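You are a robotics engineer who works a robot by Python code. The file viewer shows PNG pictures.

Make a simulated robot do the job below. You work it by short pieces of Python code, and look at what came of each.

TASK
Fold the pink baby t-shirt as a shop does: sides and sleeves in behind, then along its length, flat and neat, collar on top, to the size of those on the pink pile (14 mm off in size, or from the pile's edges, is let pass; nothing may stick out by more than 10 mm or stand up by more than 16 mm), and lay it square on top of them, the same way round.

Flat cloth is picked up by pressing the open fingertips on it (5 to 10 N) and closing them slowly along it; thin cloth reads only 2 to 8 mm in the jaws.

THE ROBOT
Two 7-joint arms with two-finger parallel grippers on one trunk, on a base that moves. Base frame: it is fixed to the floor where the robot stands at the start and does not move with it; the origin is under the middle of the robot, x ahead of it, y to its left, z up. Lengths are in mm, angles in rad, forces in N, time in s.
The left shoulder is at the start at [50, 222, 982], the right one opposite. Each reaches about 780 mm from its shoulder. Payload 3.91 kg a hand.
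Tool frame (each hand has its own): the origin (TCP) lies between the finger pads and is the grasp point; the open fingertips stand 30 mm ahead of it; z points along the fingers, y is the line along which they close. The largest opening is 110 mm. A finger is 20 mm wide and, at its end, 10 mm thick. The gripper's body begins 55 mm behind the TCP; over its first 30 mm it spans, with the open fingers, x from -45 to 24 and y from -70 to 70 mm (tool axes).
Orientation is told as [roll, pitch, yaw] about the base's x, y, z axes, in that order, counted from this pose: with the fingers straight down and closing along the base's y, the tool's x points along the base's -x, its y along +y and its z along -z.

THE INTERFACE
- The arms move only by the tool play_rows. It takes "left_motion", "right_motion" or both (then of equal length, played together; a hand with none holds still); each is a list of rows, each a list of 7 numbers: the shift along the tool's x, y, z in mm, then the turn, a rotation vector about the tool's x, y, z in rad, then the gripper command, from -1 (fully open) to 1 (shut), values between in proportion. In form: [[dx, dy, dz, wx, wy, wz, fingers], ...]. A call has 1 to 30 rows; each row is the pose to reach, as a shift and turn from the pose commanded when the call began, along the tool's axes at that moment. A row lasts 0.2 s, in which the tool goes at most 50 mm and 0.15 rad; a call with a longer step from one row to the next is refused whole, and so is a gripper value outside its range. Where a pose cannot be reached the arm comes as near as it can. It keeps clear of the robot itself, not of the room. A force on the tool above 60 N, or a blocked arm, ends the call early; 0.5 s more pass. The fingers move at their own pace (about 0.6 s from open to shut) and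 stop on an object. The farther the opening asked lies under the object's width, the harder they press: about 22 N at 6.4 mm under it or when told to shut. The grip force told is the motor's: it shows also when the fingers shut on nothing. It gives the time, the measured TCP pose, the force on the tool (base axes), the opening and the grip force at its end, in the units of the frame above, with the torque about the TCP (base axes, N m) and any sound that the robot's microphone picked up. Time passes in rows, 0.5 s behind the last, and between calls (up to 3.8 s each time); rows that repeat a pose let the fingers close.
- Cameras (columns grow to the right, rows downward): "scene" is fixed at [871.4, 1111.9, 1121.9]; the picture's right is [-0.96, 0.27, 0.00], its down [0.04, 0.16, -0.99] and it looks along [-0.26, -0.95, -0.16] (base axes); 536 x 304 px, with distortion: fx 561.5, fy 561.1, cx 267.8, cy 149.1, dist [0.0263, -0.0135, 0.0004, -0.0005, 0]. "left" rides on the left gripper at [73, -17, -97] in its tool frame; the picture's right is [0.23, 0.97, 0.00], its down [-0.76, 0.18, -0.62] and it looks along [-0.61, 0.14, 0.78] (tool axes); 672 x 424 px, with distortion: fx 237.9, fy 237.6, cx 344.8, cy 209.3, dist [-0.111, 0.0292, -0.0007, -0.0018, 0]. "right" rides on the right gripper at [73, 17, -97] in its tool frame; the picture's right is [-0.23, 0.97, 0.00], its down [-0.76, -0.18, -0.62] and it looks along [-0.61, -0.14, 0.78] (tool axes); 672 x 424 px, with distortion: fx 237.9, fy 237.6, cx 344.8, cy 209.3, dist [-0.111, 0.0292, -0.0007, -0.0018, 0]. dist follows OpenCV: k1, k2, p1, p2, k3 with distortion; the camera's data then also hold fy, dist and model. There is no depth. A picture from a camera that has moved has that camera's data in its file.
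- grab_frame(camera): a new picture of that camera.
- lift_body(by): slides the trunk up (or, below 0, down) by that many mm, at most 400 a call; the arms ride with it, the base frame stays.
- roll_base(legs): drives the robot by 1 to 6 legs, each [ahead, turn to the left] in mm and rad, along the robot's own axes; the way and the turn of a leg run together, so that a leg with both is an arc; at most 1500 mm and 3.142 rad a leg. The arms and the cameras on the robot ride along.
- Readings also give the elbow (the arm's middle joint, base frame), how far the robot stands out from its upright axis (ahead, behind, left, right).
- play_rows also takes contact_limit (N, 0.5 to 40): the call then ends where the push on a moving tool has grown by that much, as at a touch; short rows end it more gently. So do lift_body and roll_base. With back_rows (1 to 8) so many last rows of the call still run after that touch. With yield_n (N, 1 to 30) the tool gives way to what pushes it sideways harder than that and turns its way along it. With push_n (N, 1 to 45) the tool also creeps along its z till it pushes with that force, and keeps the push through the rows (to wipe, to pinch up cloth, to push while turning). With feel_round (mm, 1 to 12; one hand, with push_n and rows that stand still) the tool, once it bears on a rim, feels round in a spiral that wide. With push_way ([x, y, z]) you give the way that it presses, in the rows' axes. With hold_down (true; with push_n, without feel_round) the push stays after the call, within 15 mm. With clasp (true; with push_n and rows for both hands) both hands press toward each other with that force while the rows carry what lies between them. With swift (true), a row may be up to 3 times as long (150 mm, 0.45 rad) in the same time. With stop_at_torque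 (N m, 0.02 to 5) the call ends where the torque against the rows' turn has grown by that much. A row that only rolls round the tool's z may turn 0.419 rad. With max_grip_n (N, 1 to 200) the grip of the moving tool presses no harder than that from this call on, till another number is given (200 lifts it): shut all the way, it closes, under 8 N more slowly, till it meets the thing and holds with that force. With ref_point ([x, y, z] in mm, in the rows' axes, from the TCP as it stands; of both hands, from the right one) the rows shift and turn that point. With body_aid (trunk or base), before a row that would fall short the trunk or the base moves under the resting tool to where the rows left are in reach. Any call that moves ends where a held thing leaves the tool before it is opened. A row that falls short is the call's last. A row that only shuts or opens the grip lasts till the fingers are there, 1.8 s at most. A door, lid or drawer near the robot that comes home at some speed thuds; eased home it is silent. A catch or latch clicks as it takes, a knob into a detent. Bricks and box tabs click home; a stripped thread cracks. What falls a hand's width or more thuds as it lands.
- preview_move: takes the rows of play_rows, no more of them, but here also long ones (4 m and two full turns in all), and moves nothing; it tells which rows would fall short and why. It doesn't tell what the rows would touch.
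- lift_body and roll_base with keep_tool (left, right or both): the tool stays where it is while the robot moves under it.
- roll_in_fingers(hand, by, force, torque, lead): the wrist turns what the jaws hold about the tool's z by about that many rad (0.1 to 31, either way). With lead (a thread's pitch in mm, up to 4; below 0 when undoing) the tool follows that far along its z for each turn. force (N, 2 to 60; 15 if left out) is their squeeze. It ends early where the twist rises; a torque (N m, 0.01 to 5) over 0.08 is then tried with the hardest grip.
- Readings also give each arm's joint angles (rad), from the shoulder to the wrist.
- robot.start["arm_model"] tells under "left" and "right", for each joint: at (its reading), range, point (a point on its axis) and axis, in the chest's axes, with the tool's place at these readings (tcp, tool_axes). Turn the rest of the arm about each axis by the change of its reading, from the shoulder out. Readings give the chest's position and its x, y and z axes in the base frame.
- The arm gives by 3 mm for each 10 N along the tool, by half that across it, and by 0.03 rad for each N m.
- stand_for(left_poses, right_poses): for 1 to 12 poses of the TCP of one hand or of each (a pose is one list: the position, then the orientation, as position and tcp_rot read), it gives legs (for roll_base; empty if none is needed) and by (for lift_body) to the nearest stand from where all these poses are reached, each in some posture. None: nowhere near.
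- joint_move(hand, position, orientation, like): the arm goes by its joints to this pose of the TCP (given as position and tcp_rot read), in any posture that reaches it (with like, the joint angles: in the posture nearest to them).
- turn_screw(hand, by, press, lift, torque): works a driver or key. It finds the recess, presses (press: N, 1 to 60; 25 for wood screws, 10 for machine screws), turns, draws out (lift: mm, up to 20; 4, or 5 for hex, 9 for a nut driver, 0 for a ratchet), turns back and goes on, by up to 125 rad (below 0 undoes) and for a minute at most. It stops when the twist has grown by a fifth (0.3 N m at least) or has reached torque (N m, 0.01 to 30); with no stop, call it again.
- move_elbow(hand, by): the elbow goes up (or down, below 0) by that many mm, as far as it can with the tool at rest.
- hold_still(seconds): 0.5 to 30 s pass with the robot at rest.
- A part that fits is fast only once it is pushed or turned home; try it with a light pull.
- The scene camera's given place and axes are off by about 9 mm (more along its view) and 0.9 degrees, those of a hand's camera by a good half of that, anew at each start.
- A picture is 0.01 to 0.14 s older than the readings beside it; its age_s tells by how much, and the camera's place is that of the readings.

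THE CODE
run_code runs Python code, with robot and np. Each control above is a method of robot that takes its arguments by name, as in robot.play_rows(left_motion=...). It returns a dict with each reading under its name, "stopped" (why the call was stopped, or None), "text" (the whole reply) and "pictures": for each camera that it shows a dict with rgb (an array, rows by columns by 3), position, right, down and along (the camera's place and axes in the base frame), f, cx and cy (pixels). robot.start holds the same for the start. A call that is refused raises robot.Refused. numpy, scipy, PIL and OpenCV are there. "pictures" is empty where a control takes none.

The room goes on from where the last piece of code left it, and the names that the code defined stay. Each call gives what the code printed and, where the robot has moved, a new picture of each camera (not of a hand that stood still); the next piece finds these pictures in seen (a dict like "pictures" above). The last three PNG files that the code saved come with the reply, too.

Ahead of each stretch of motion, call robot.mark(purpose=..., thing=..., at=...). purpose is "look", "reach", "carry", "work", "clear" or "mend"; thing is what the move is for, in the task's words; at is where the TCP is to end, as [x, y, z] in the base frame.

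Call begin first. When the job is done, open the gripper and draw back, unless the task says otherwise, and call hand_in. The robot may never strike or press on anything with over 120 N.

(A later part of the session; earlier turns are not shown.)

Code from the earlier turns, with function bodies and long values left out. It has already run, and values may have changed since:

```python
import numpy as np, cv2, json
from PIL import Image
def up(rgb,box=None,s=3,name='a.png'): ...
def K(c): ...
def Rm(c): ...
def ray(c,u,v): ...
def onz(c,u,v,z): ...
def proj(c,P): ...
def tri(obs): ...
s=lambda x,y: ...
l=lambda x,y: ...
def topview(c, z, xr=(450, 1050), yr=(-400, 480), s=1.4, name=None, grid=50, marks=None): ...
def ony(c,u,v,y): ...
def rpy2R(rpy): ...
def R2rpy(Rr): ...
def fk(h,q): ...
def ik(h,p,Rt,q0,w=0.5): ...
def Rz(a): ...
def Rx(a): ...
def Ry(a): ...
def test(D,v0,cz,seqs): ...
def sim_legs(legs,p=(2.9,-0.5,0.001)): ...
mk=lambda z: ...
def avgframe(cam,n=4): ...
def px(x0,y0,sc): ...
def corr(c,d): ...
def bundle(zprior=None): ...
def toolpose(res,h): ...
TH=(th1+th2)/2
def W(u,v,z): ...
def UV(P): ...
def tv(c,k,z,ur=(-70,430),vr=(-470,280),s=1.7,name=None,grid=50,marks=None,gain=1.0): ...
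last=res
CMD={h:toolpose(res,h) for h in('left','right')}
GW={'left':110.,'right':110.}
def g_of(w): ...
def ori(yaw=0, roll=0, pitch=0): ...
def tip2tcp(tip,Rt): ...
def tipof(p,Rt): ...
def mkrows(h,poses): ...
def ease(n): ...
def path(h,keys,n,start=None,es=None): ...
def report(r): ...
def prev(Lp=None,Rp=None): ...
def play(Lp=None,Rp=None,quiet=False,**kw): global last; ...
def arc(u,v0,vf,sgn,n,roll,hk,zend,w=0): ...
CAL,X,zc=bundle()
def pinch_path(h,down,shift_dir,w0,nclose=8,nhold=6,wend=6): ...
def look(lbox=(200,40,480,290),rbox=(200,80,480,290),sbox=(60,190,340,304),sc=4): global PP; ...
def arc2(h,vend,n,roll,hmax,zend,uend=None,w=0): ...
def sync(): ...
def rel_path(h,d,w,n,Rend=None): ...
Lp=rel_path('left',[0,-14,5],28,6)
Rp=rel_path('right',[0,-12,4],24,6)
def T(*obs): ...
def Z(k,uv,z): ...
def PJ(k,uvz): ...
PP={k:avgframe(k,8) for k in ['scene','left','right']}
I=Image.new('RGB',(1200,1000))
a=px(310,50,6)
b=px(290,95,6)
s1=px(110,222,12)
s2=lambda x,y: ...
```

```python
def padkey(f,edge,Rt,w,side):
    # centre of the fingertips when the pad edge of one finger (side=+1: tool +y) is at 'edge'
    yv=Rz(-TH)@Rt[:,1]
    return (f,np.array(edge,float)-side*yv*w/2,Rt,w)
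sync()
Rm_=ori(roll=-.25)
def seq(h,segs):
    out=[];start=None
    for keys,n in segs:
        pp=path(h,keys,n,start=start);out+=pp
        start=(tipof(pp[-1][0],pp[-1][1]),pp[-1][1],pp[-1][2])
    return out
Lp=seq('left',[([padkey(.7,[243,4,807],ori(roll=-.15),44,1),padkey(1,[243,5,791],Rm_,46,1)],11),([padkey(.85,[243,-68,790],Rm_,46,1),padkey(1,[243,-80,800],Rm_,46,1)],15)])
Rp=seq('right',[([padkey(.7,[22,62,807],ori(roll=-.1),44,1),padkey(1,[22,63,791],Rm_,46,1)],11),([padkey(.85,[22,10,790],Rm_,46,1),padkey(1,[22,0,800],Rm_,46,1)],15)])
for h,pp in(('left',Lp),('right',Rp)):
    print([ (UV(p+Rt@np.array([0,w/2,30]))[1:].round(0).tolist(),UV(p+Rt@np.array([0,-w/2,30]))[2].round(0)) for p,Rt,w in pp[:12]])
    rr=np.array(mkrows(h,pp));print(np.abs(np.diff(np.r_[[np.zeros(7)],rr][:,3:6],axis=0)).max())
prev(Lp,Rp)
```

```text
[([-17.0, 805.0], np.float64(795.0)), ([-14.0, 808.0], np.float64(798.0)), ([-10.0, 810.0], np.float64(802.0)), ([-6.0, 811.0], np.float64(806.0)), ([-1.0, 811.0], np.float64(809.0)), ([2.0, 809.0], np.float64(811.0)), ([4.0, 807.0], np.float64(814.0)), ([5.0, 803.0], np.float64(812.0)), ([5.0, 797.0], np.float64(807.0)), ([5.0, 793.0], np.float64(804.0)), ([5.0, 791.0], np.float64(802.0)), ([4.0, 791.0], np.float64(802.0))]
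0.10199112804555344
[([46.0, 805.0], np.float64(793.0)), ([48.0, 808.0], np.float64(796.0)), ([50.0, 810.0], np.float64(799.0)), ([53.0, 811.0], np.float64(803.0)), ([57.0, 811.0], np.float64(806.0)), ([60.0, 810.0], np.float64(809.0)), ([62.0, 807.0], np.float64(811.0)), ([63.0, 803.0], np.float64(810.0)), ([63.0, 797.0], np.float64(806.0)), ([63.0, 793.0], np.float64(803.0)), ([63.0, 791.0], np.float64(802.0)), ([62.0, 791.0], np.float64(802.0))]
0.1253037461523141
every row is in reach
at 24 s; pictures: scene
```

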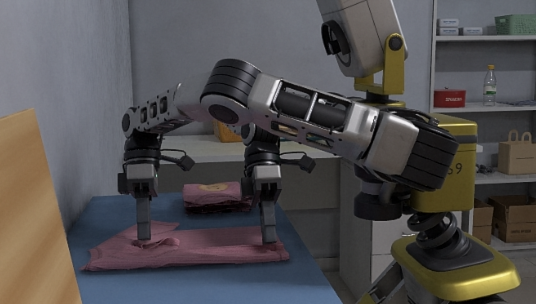

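```python
robot.mark(purpose='work',thing='smooth the folded left side and sleeve flat',at=Lp[-1][0].round().tolist())
r=play(Lp,Rp)
look(lbox=(200,0,660,290),rbox=(200,40,660,290),sc=2.8)
```

```text
t 29.8 stopped None
left tip [ 242.6 -102.1  805. ] rpy [-0.244  0.003 -0.004] F [0.2, -1.5, -1.0] M [0.14, -0.09, -0.09] w 46.7 grip 0.1 q [ 1.89  0.07 -1.91  1.3  -1.05  1.15 -2.05] elbow [ 107.  200. 1069.]
right tip [ 21.6 -22.4 805.7] rpy [-0.25   0.     0.003] F [-0.5, -0.8, -0.7] M [0.2, 0.16, 0.02] w 46.7 grip 0.2 q [ 2.05  0.02 -1.78  2.02 -1.12  1.44 -1.27] elbow [  88. -232. 1115.]
chest [361.9, 159.2, 981.5] ["left joints allow a turn about the tool's z of: [1.047, -5.411]", "right joints allow a turn about the tool's z of: [3.665, -1.745]"]
at 30 s; pictures: scene, right, left, l.png, r.png, s.png
```

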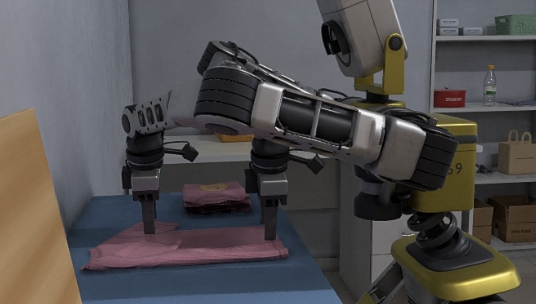

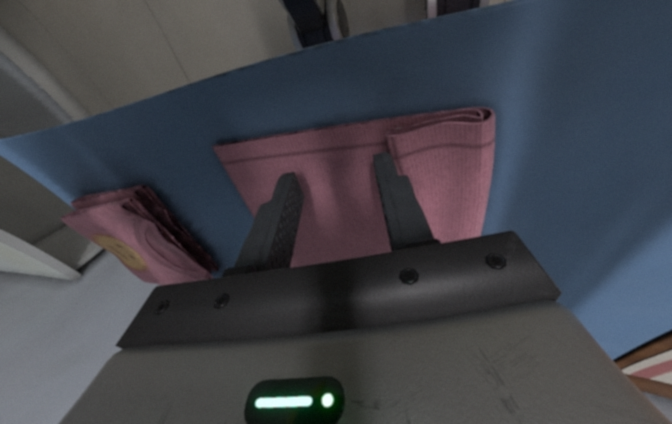

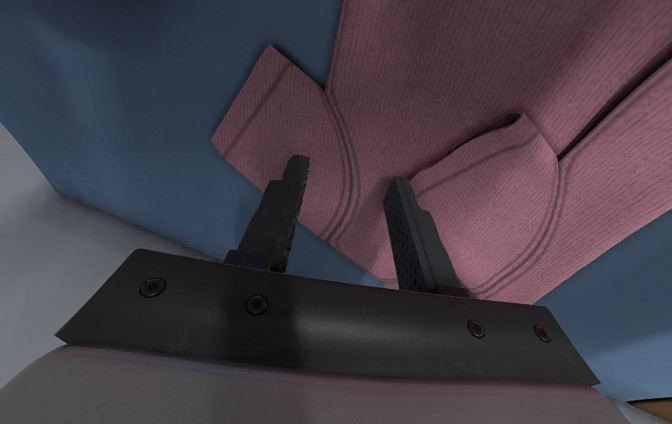

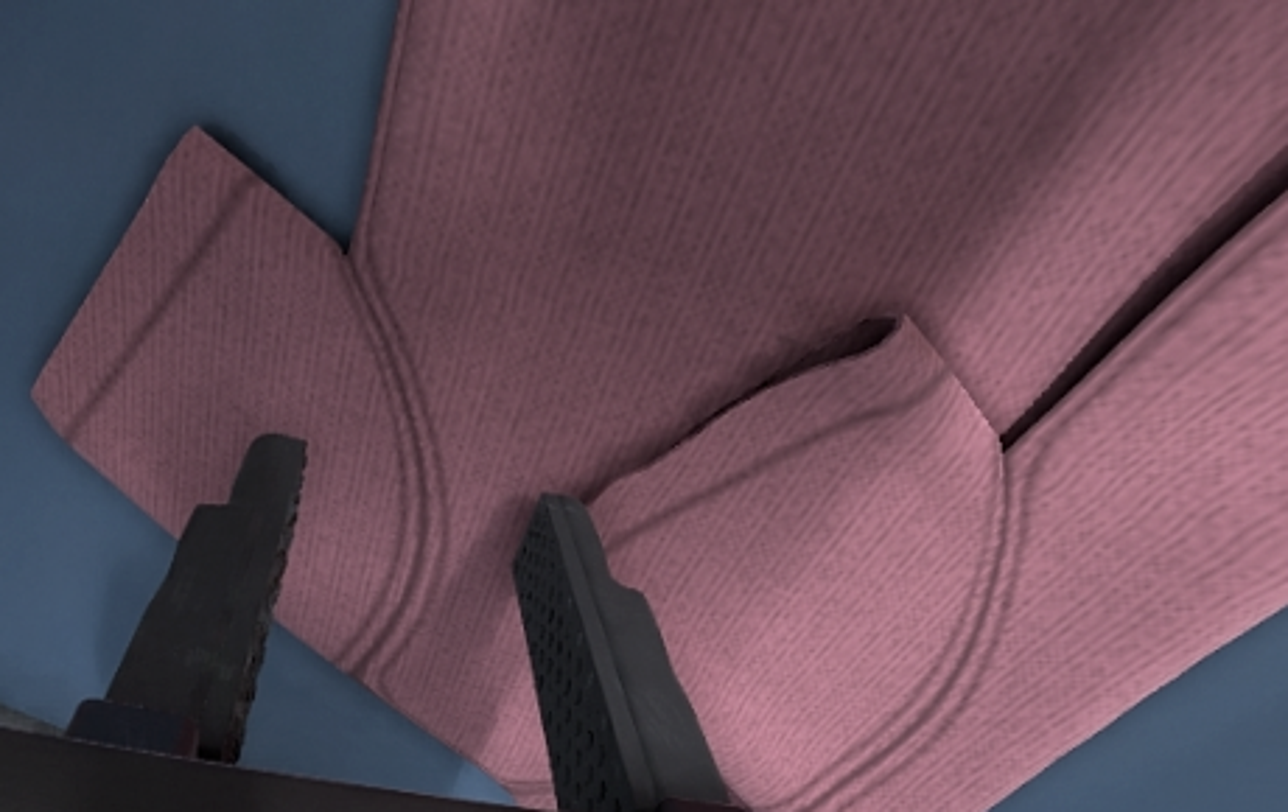

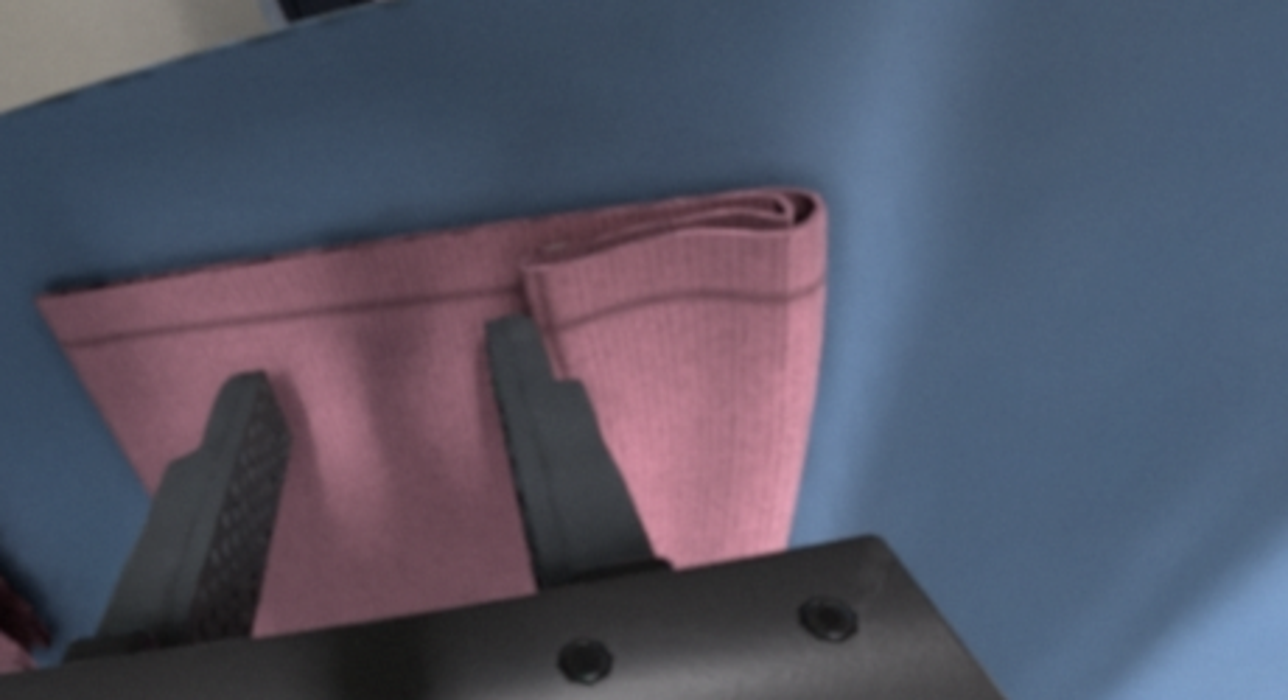

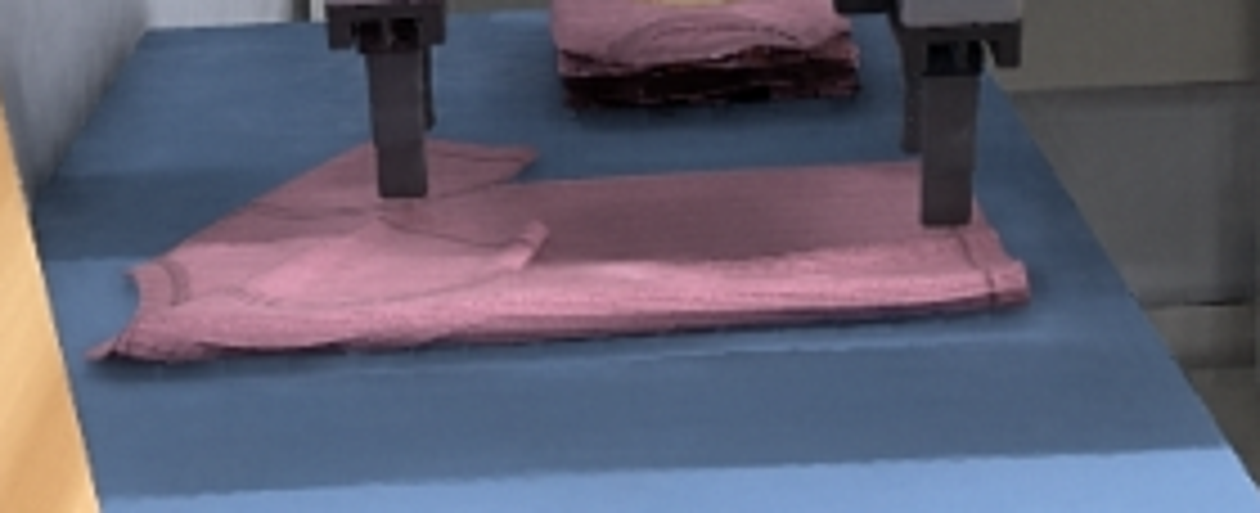

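```python
tv(PP['left'],'left',783,ur=(60,380),vr=(-240,120),s=3,grid=25,name='l.png',gain=1.5)
tv(PP['right'],'right',783,ur=(-30,140),vr=(-160,120),s=4,grid=25,name='r.png',gain=1.6)
tv(PP['scene'],'scene',783,ur=(-30,380),vr=(-240,140),s=2,grid=25,name='s.png',gain=1.6)
a=px(200,0,2.8);b=px(200,40,2.8);s1=px(60,190,4.5)
print('hem fold',T(('right',b(826,205)),('scene',s1(1028,285))))
print('hem flap corner',T(('right',b(524,267)),('scene',s1(992,226))))
print('hemR',T(('right',b(37,298)),('scene',s1(915,163))),Z('right',b(37,298),783))
print('slvRlow',T(('left',a(197,126)),('scene',s1(540,151))),Z('left',a(197,126),783),'top',Z('left',a(31,395),783),'pit',Z('left',a(347,254),783))
print('slvLlow',T(('left',a(905,315)),('scene',s1(543,224))))
print('pitL',T(('left',a(1003,445)),('scene',s1(525,266))))
```

```text
hem fold (array([ -0.3,  66.4, 787.8]), [[0.2, -0.7], [-0.2, -0.1]])
hem flap corner (array([  4. ,   9.3, 793.1]), [[0.1, -0.6], [-0.2, -0.1]])
hemR (array([   9.5, -147.9,  769. ]), [[-1.1, 6.4], [2.2, 1.6]]) [  -1. -127.  783.]
slvRlow (array([ 187.8, -166.2,  783.9]), [[-0.0, 0.1], [0.0, 0.0]]) [ 187.8 -166.7  783. ] top [ 259.5 -211.5  783. ] pit [ 203.8 -131.8  783. ]
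slvLlow (array([183.6, -31.2, 792.5]), [[-1.8, 3.1], [0.8, -0.0]])
pitL (array([194.8,   1.9, 786.8]), [[3.0, -4.3], [-1.4, -0.1]])
at 30 s; pictures: l.png, r.png, s.png
```

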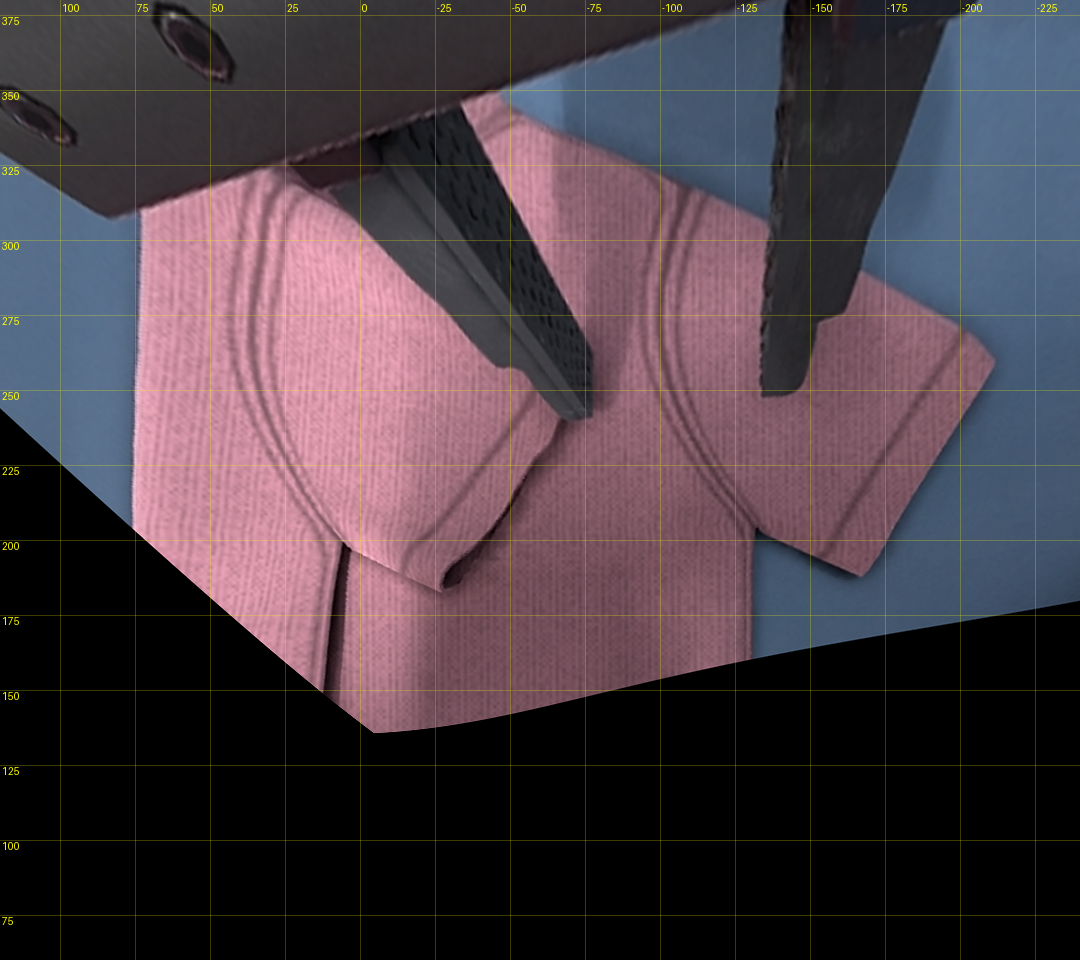

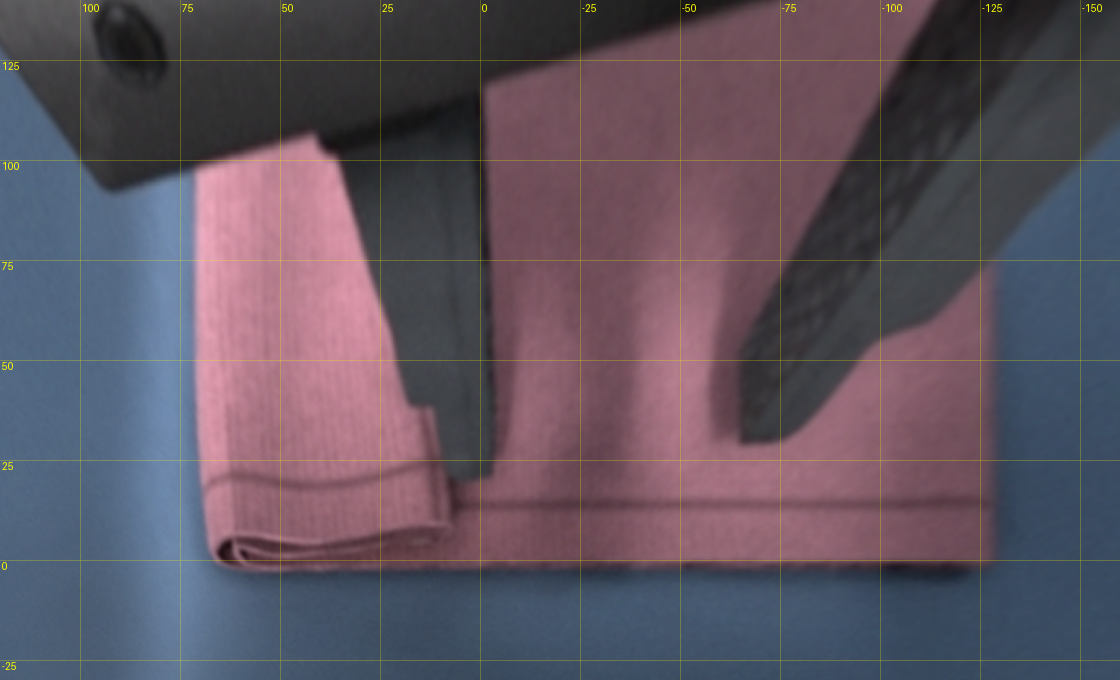

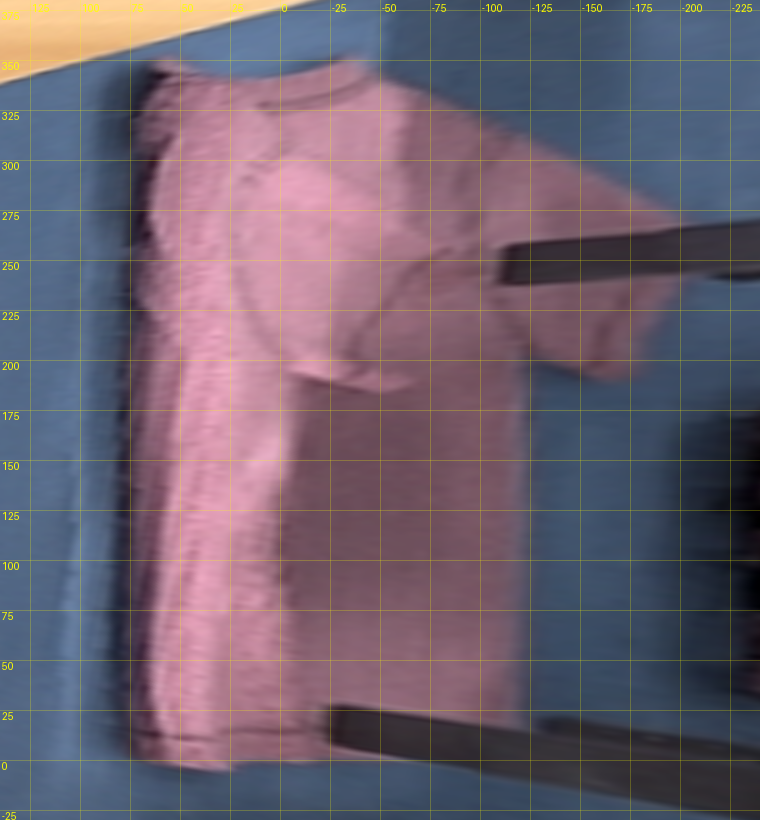

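```python
WS,WH=28,22
sR=np.array([248,-196+WS/2,796]); hR=np.array([24,-124.5+WH/2,796])
Lp=path('left',[(.22,[222,-40,835],ori(roll=-.15),40),(.5,[135,10,850],ori(),32),(.78,[45,-45,835],ori(),26),(1,hR,ori(),WH)],20)
Rp=path('right',[(.22,[30,-130,845],ori(roll=-.15),40),(.5,[120,-215,865],ori(),34),(.78,[228,-205,845],ori(),30),(1,sR,ori(),WS)],20)
def steps(h,pp):
    rr=np.r_[[np.zeros(7)],np.array(mkrows(h,pp))];d=np.diff(rr,axis=0);return np.linalg.norm(d[:,:3],axis=1).max().round(1),np.linalg.norm(d[:,3:6],axis=1).max().round(3)
print(steps('left',Lp),steps('right',Rp))
prev(Lp,Rp)
```

```text
(np.float64(31.5), np.float64(0.04)) (np.float64(38.0), np.float64(0.04))
every row is in reach
at 30 s; pictures: scene
```

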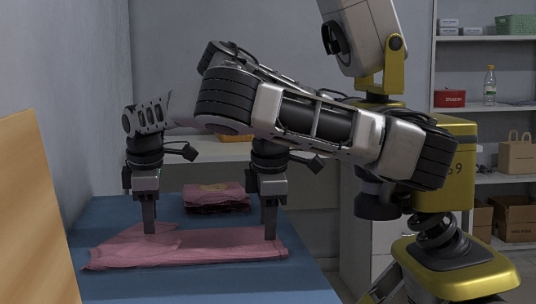

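```python
robot.mark(purpose='reach',thing='right sleeve and right side of the pink t-shirt',at=Rp[-1][0].round().tolist())
r=play(Lp,Rp)
look()
P3=dict(PP)
def fingers(h,r=None):
    r=r or last;p,Rt=toolpose(r,h);w=r[h+'_gripper_width'];out=[]
    for sg in(1,-1):
        out.append([UV(p+Rt@np.array([x,sg*y,30])) for x,y in[(10,w/2),(10,w/2+10),(-10,w/2+10),(-10,w/2),(10,w/2)]])
    return out
tv(PP['right'],'right',783,ur=(140,380),vr=(-330,120),s=2.8,grid=25,name='r.png',gain=1.6,marks=fingers('right'))
tv(PP['left'],'left',783,ur=(-30,140),vr=(-180,120),s=4,grid=25,name='l.png',gain=1.5,marks=fingers('left'))
```

```text
t 34.2 stopped None
left tip [  23.  -113.1  795.8] rpy [ 0.005 -0.002  0.003] F [-1.2, -0.2, -1.2] M [0.1, -0.29, 0.03] w 22.7 grip 0.0 q [ 2.21 -0.14 -1.88  1.9  -1.02  1.05 -1.35] elbow [  60.  139. 1151.]
right tip [ 248.3 -181.2  795.9] rpy [0.002 0.004 0.004] F [-0.7, 0.0, 1.0] M [0.04, -0.16, -0.06] w 28.2 grip 0.0 q [ 1.85  0.62 -1.85  1.62 -1.34  1.45 -2.19] elbow [  67. -404. 1046.]
chest [361.9, 159.2, 981.6] ["left joints allow a turn about the tool's z of: [1.745, -2.443]", "right joints allow a turn about the tool's z of: [5.411, -0.698]"]
at 34 s; pictures: scene, right, left, s.png, r.png, l.png
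```

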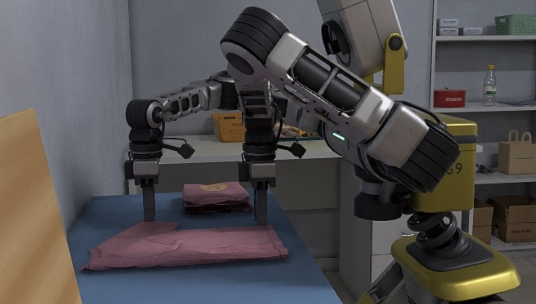

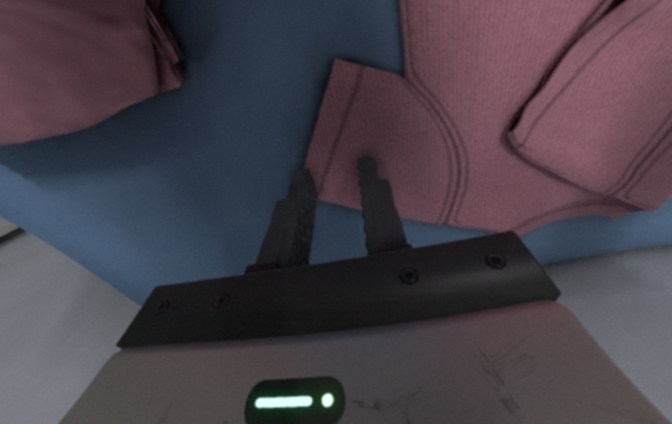

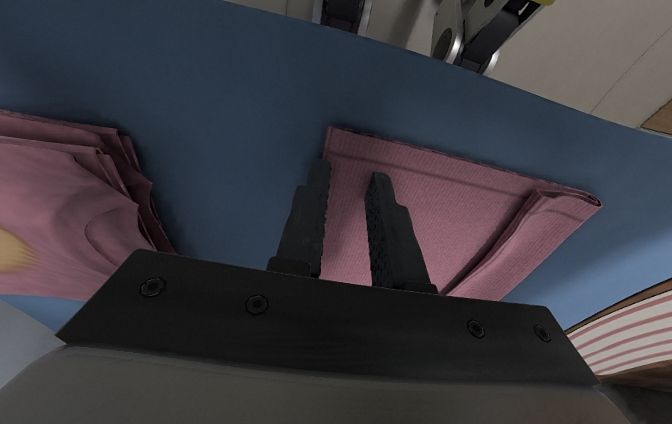

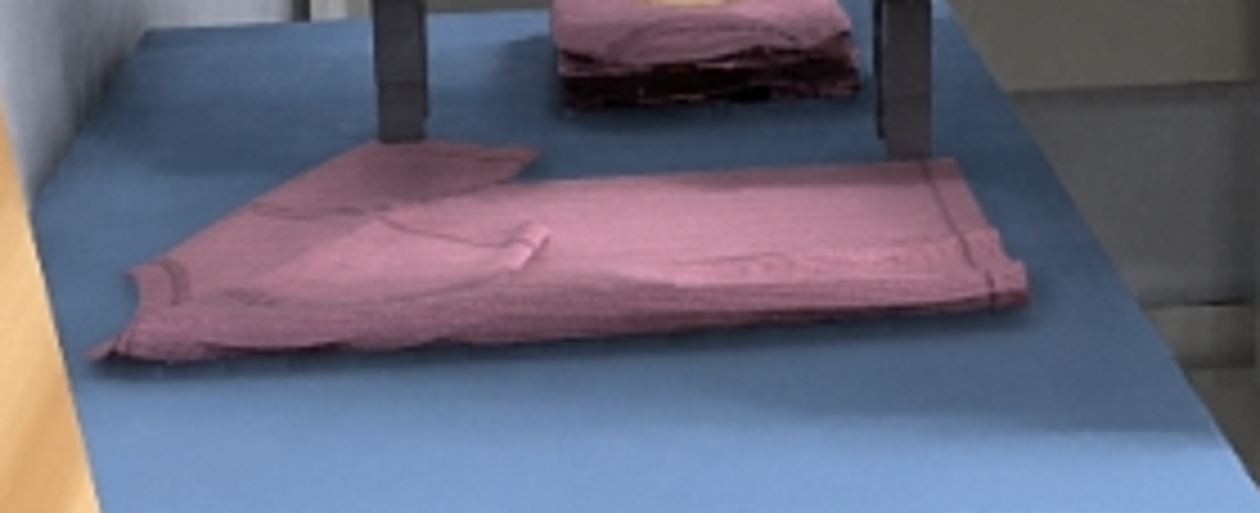

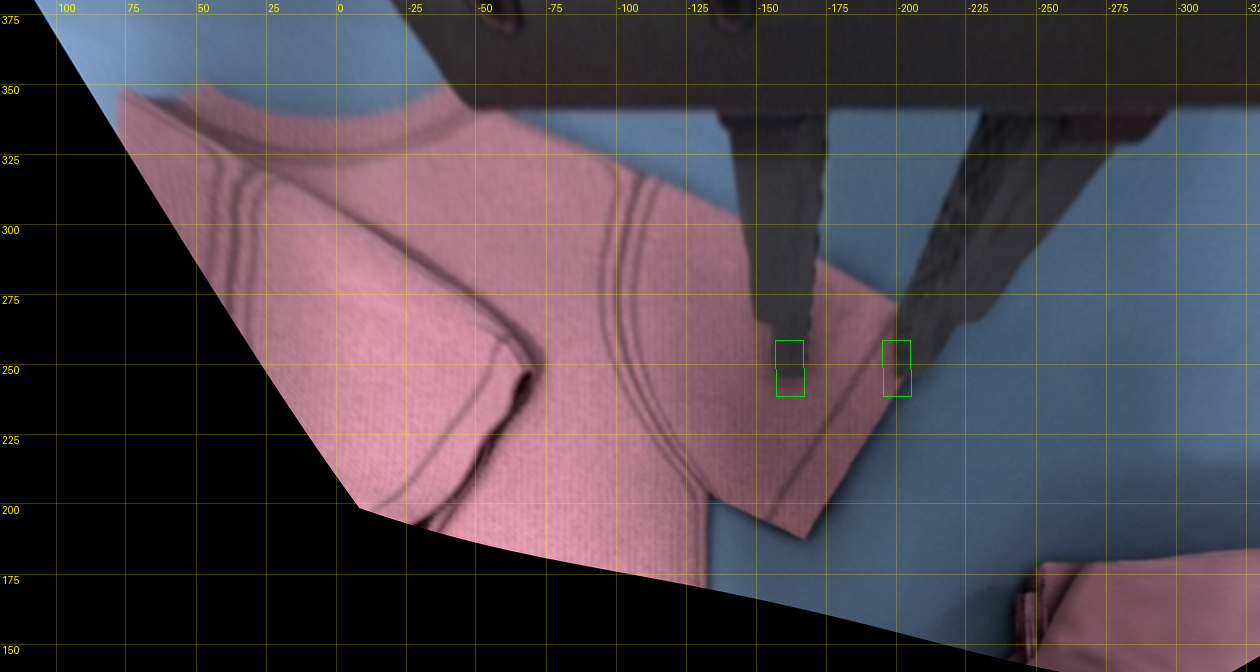

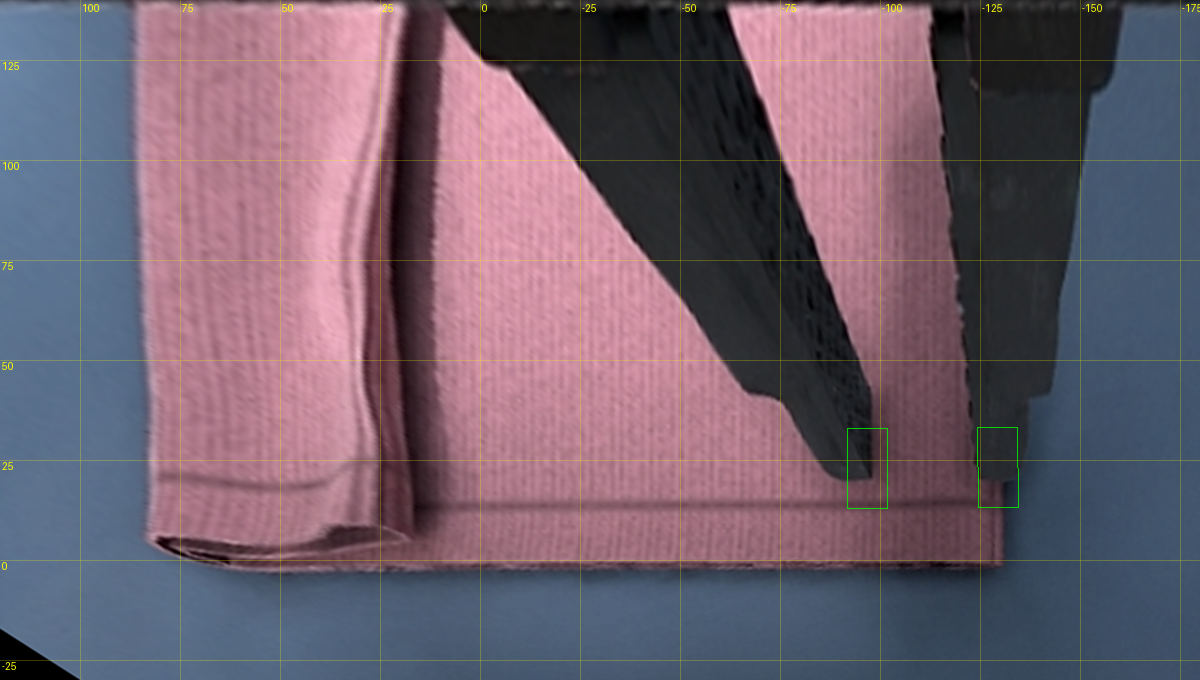

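```python
Lp=pinch_path('left',11,[0,1,0],WH,nclose=6,nhold=5,wend=1);Rp=pinch_path('right',11,[0,1,0],WS,nclose=6,nhold=5,wend=2)
robot.mark(purpose='reach',thing='right sleeve and right side of the pink t-shirt',at=Rp[-1][0].round().tolist())
r=play(Lp,Rp,push_n=7)
look(lbox=(270,100,420,220),rbox=(250,40,420,220),sc=6)
b0={k:PP[k] for k in PP}
```

```text
t 37.6 stopped None
left tip [  23.4 -104.3  782.3] rpy [-0.002  0.    -0.001] F [-1.6, -3.7, 5.4] M [0.17, -0.52, 0.09] w 1.8 grip 12.5 q [ 2.19 -0.12 -1.92  1.94 -1.06  1.01 -1.34] elbow [  64.  143. 1146.]
right tip [ 248.5 -169.2  782.3] rpy [-0.007  0.002  0.004] F [-1.3, -2.4, 7.6] M [-0.05, 0.21, -0.02] w 1.0 grip 1.7 q [ 1.82  0.58 -1.85  1.61 -1.37  1.43 -2.16] elbow [  75. -394. 1040.]
chest [361.3, 159.2, 981.7] ["left joints allow a turn about the tool's z of: [1.745, -2.618]", "right joints allow a turn about the tool's z of: [5.411, -0.873]"]
at 38 s; pictures: scene, right, left, l.png, r.png, s.png
```

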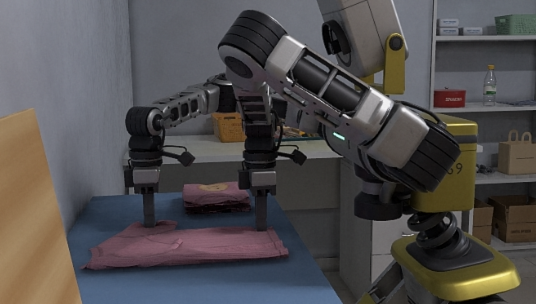

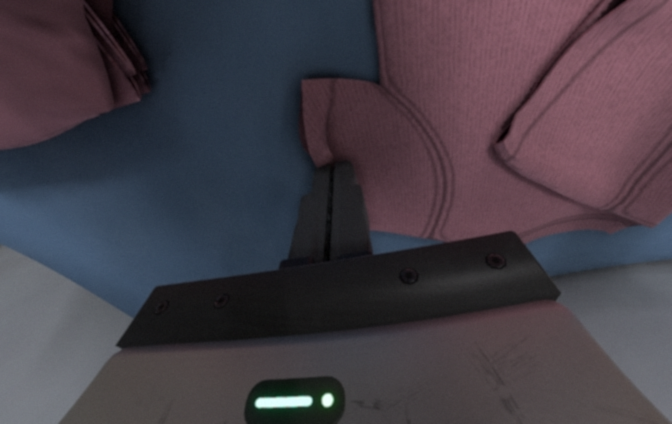

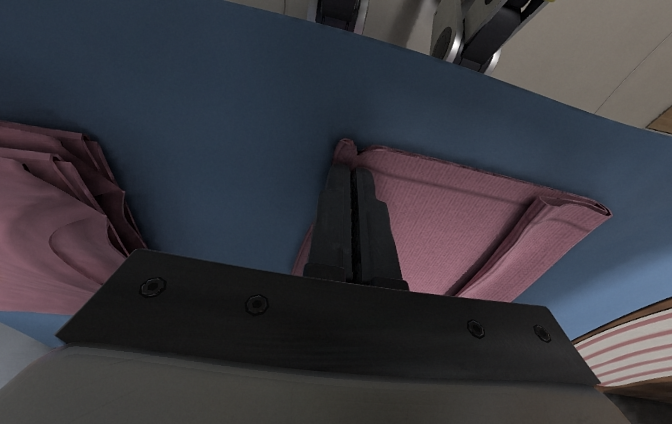

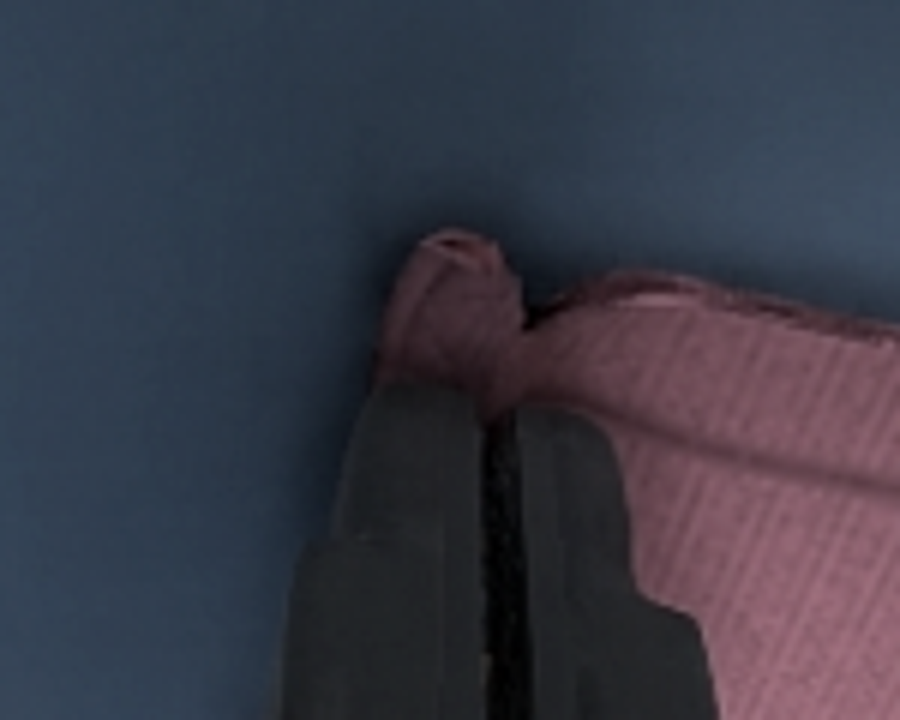

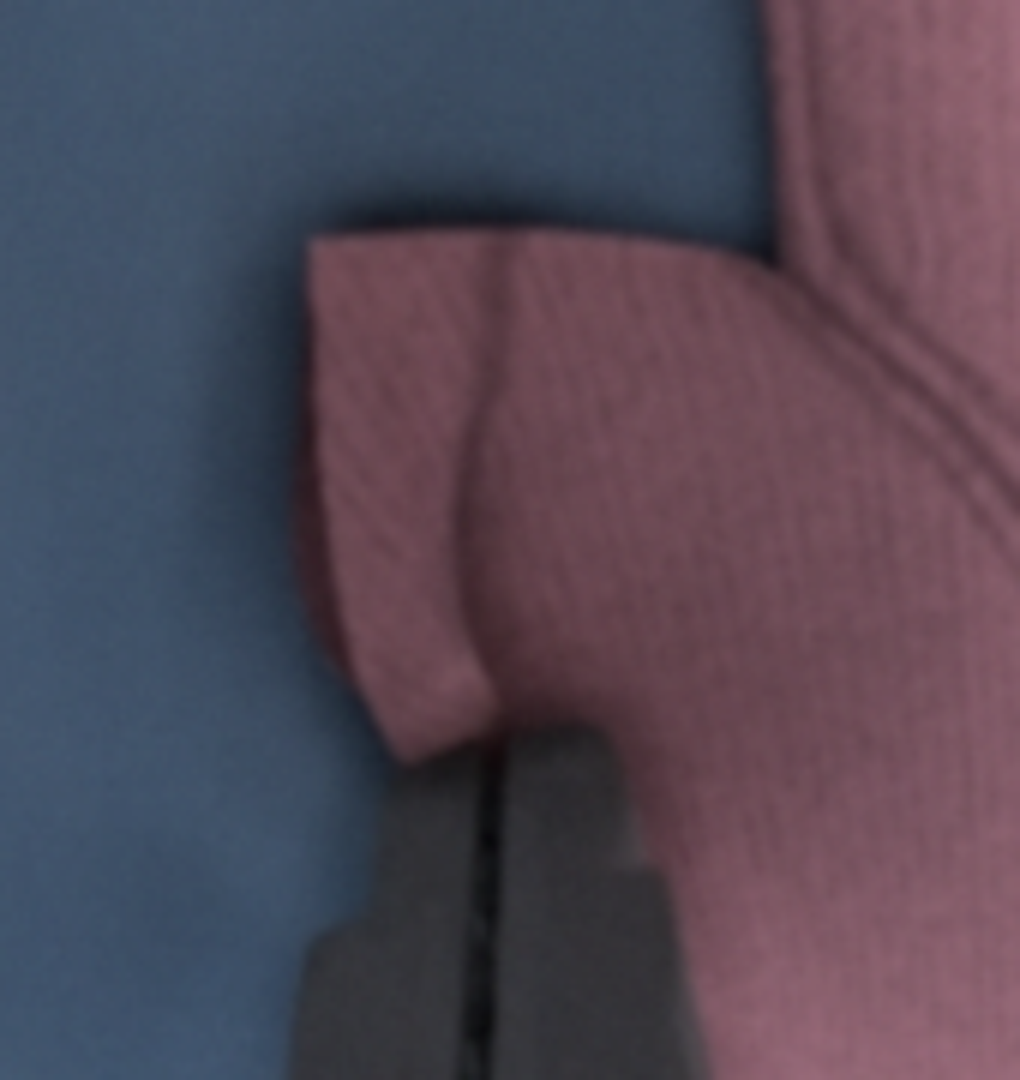

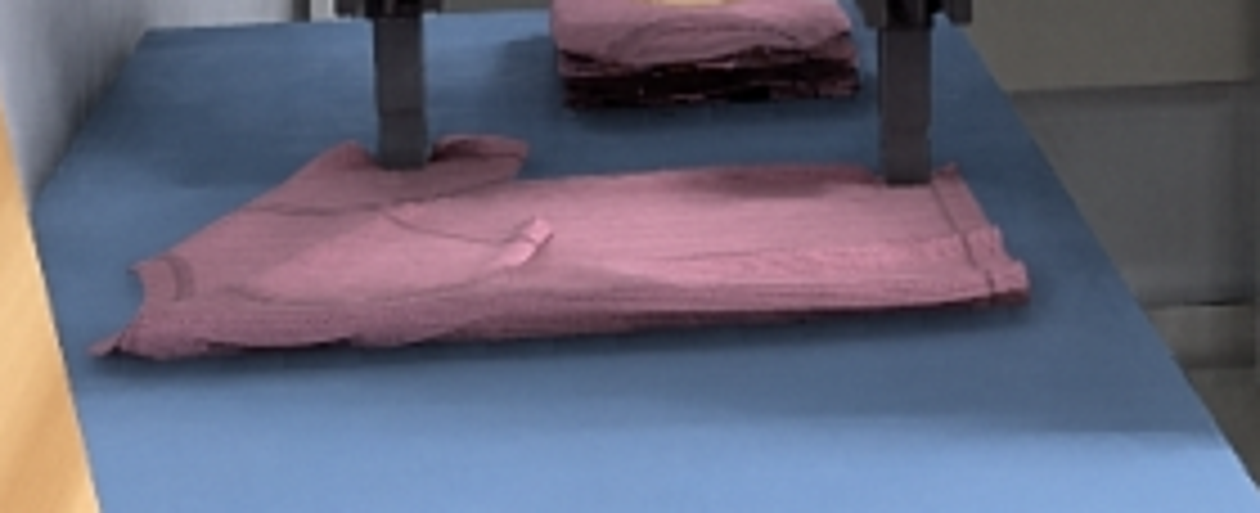

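```python
Lp=arc2('left',-63,18,.5,17,798.5,uend=24);Rp=arc2('right',0,18,.38,68,804,uend=248)
robot.mark(purpose='work',thing='fold the right side and sleeve of the pink t-shirt in',at=Rp[-1][0].round().tolist())
r=play(Lp,Rp);sync()
look()
tv(PP['right'],'right',788,ur=(100,380),vr=(-140,120),s=3.5,grid=25,name='r.png',gain=1.6)
tv(PP['left'],'left',787,ur=(-30,140),vr=(-140,120),s=4,grid=25,name='l.png',gain=1.5)
```

```text
t 42.3 stopped None
left tip [ 23.9 -61.1 795.8] rpy [-0.497  0.005 -0.001] F [-0.2, -0.3, -0.4] M [0.09, -0.31, 0.09] w 1.6 grip 12.2 q [ 2.18  0.37 -2.06  2.38 -1.5   0.53 -1.21] elbow [  60.  289. 1137.]
right tip [248.4   0.8 800.6] rpy [-0.379  0.     0.003] F [0.4, -0.4, 0.4] M [0.19, 0.04, 0.07] w 0.2 grip 0.2 q [ 1.81 -0.22 -1.91  0.96 -1.32  1.74 -2.05] elbow [ 101. -163. 1045.]
chest [361.9, 159.4, 982.0] ["left joints allow a turn about the tool's z of: [1.745, -6.283]", "right joints allow a turn about the tool's z of: [5.061, -0.873]"]
at 42 s; pictures: scene, right, left, s.png, r.png, l.png
```

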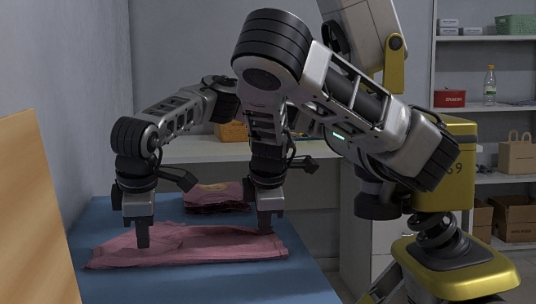

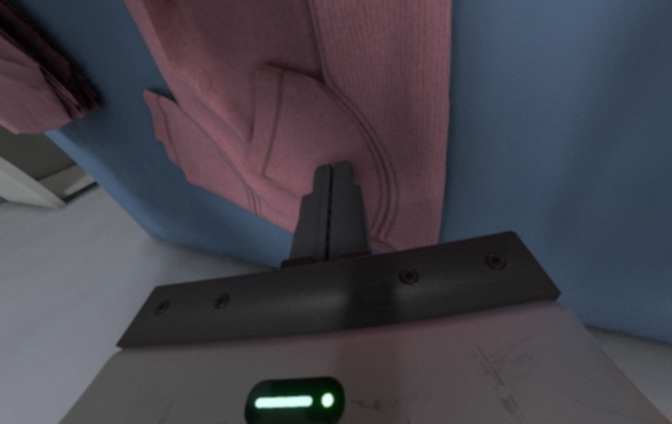

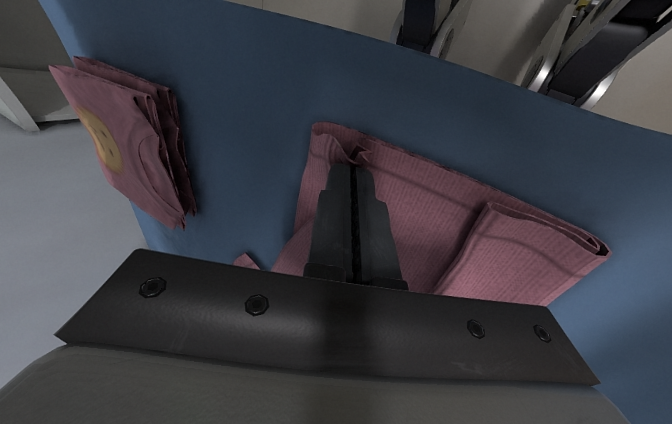

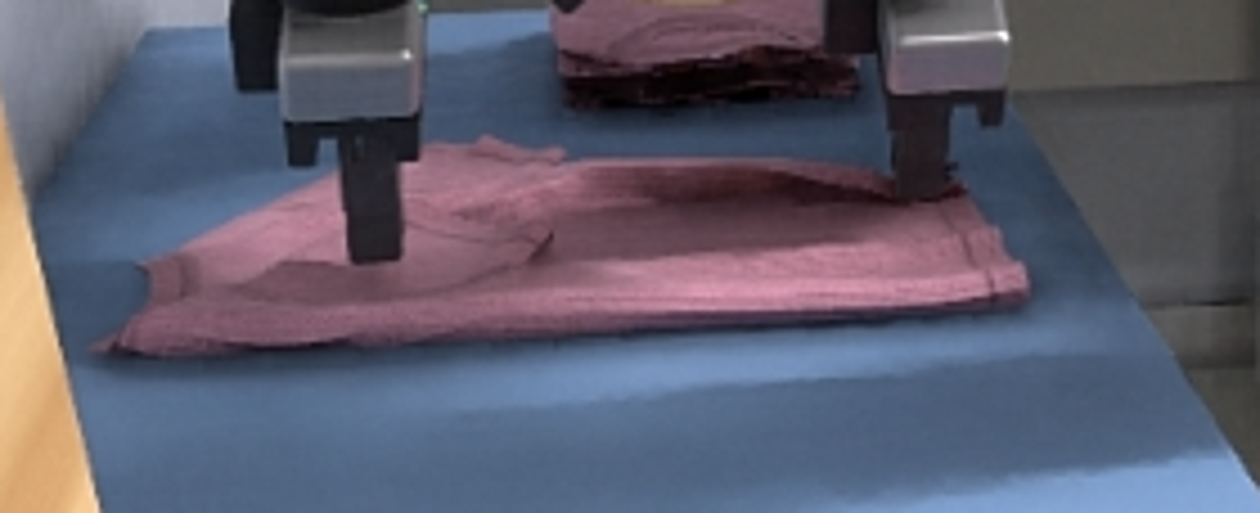

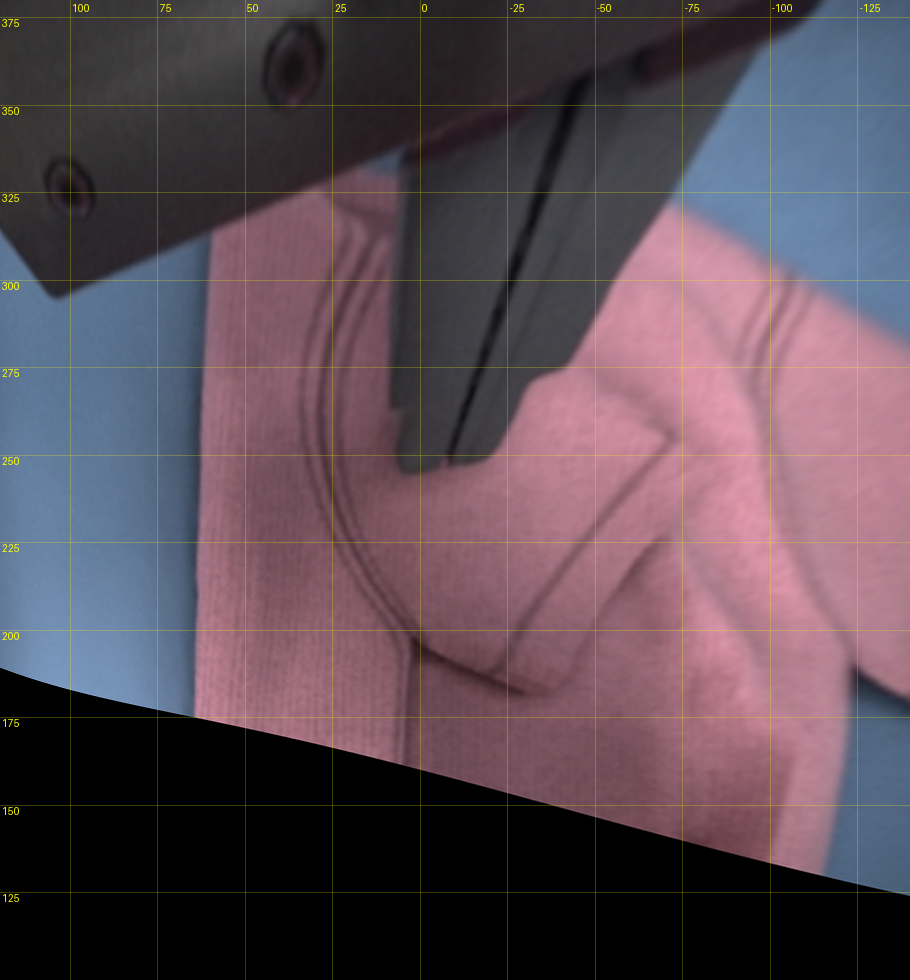

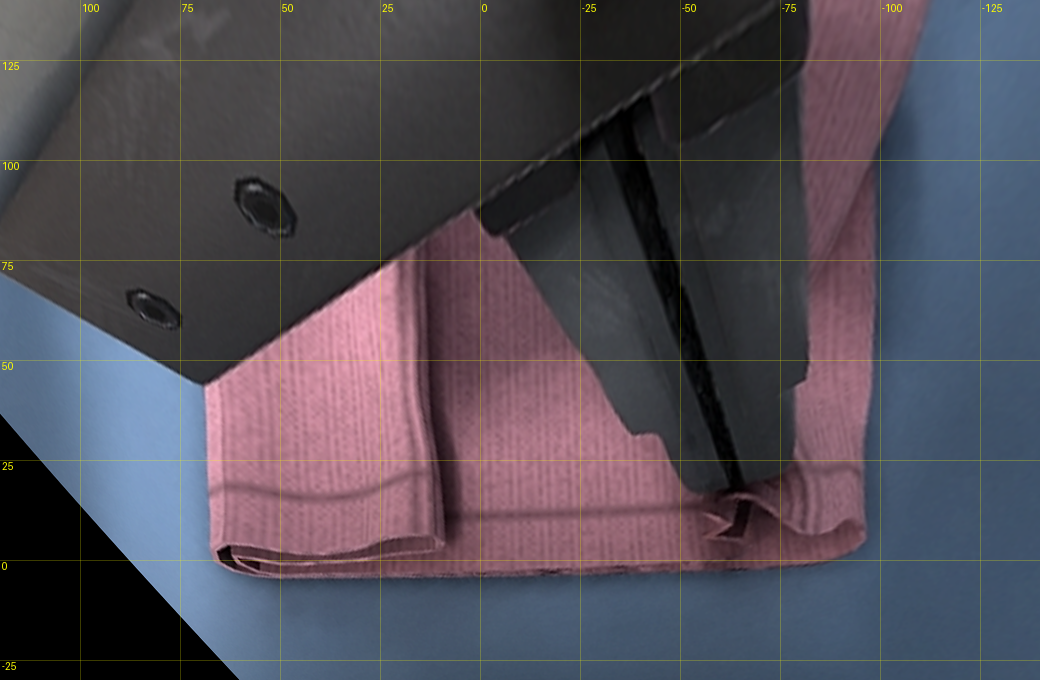

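```python
PP={k:avgframe(k,8) for k in ['scene','left','right']}
up(np.clip(PP['left']['rgb']*1.6,0,255),(280,105,420,215),8,'l.png')
tv(PP['right'],'right',784,ur=(100,380),vr=(-260,100),s=3.2,grid=25,name='r.png',gain=1.7)
up(np.clip(PP['scene']['rgb']*1.7,0,255),(120,205,300,262),7,'s.png')
```

```text
at 42 s; pictures: l.png, r.png, s.png
```

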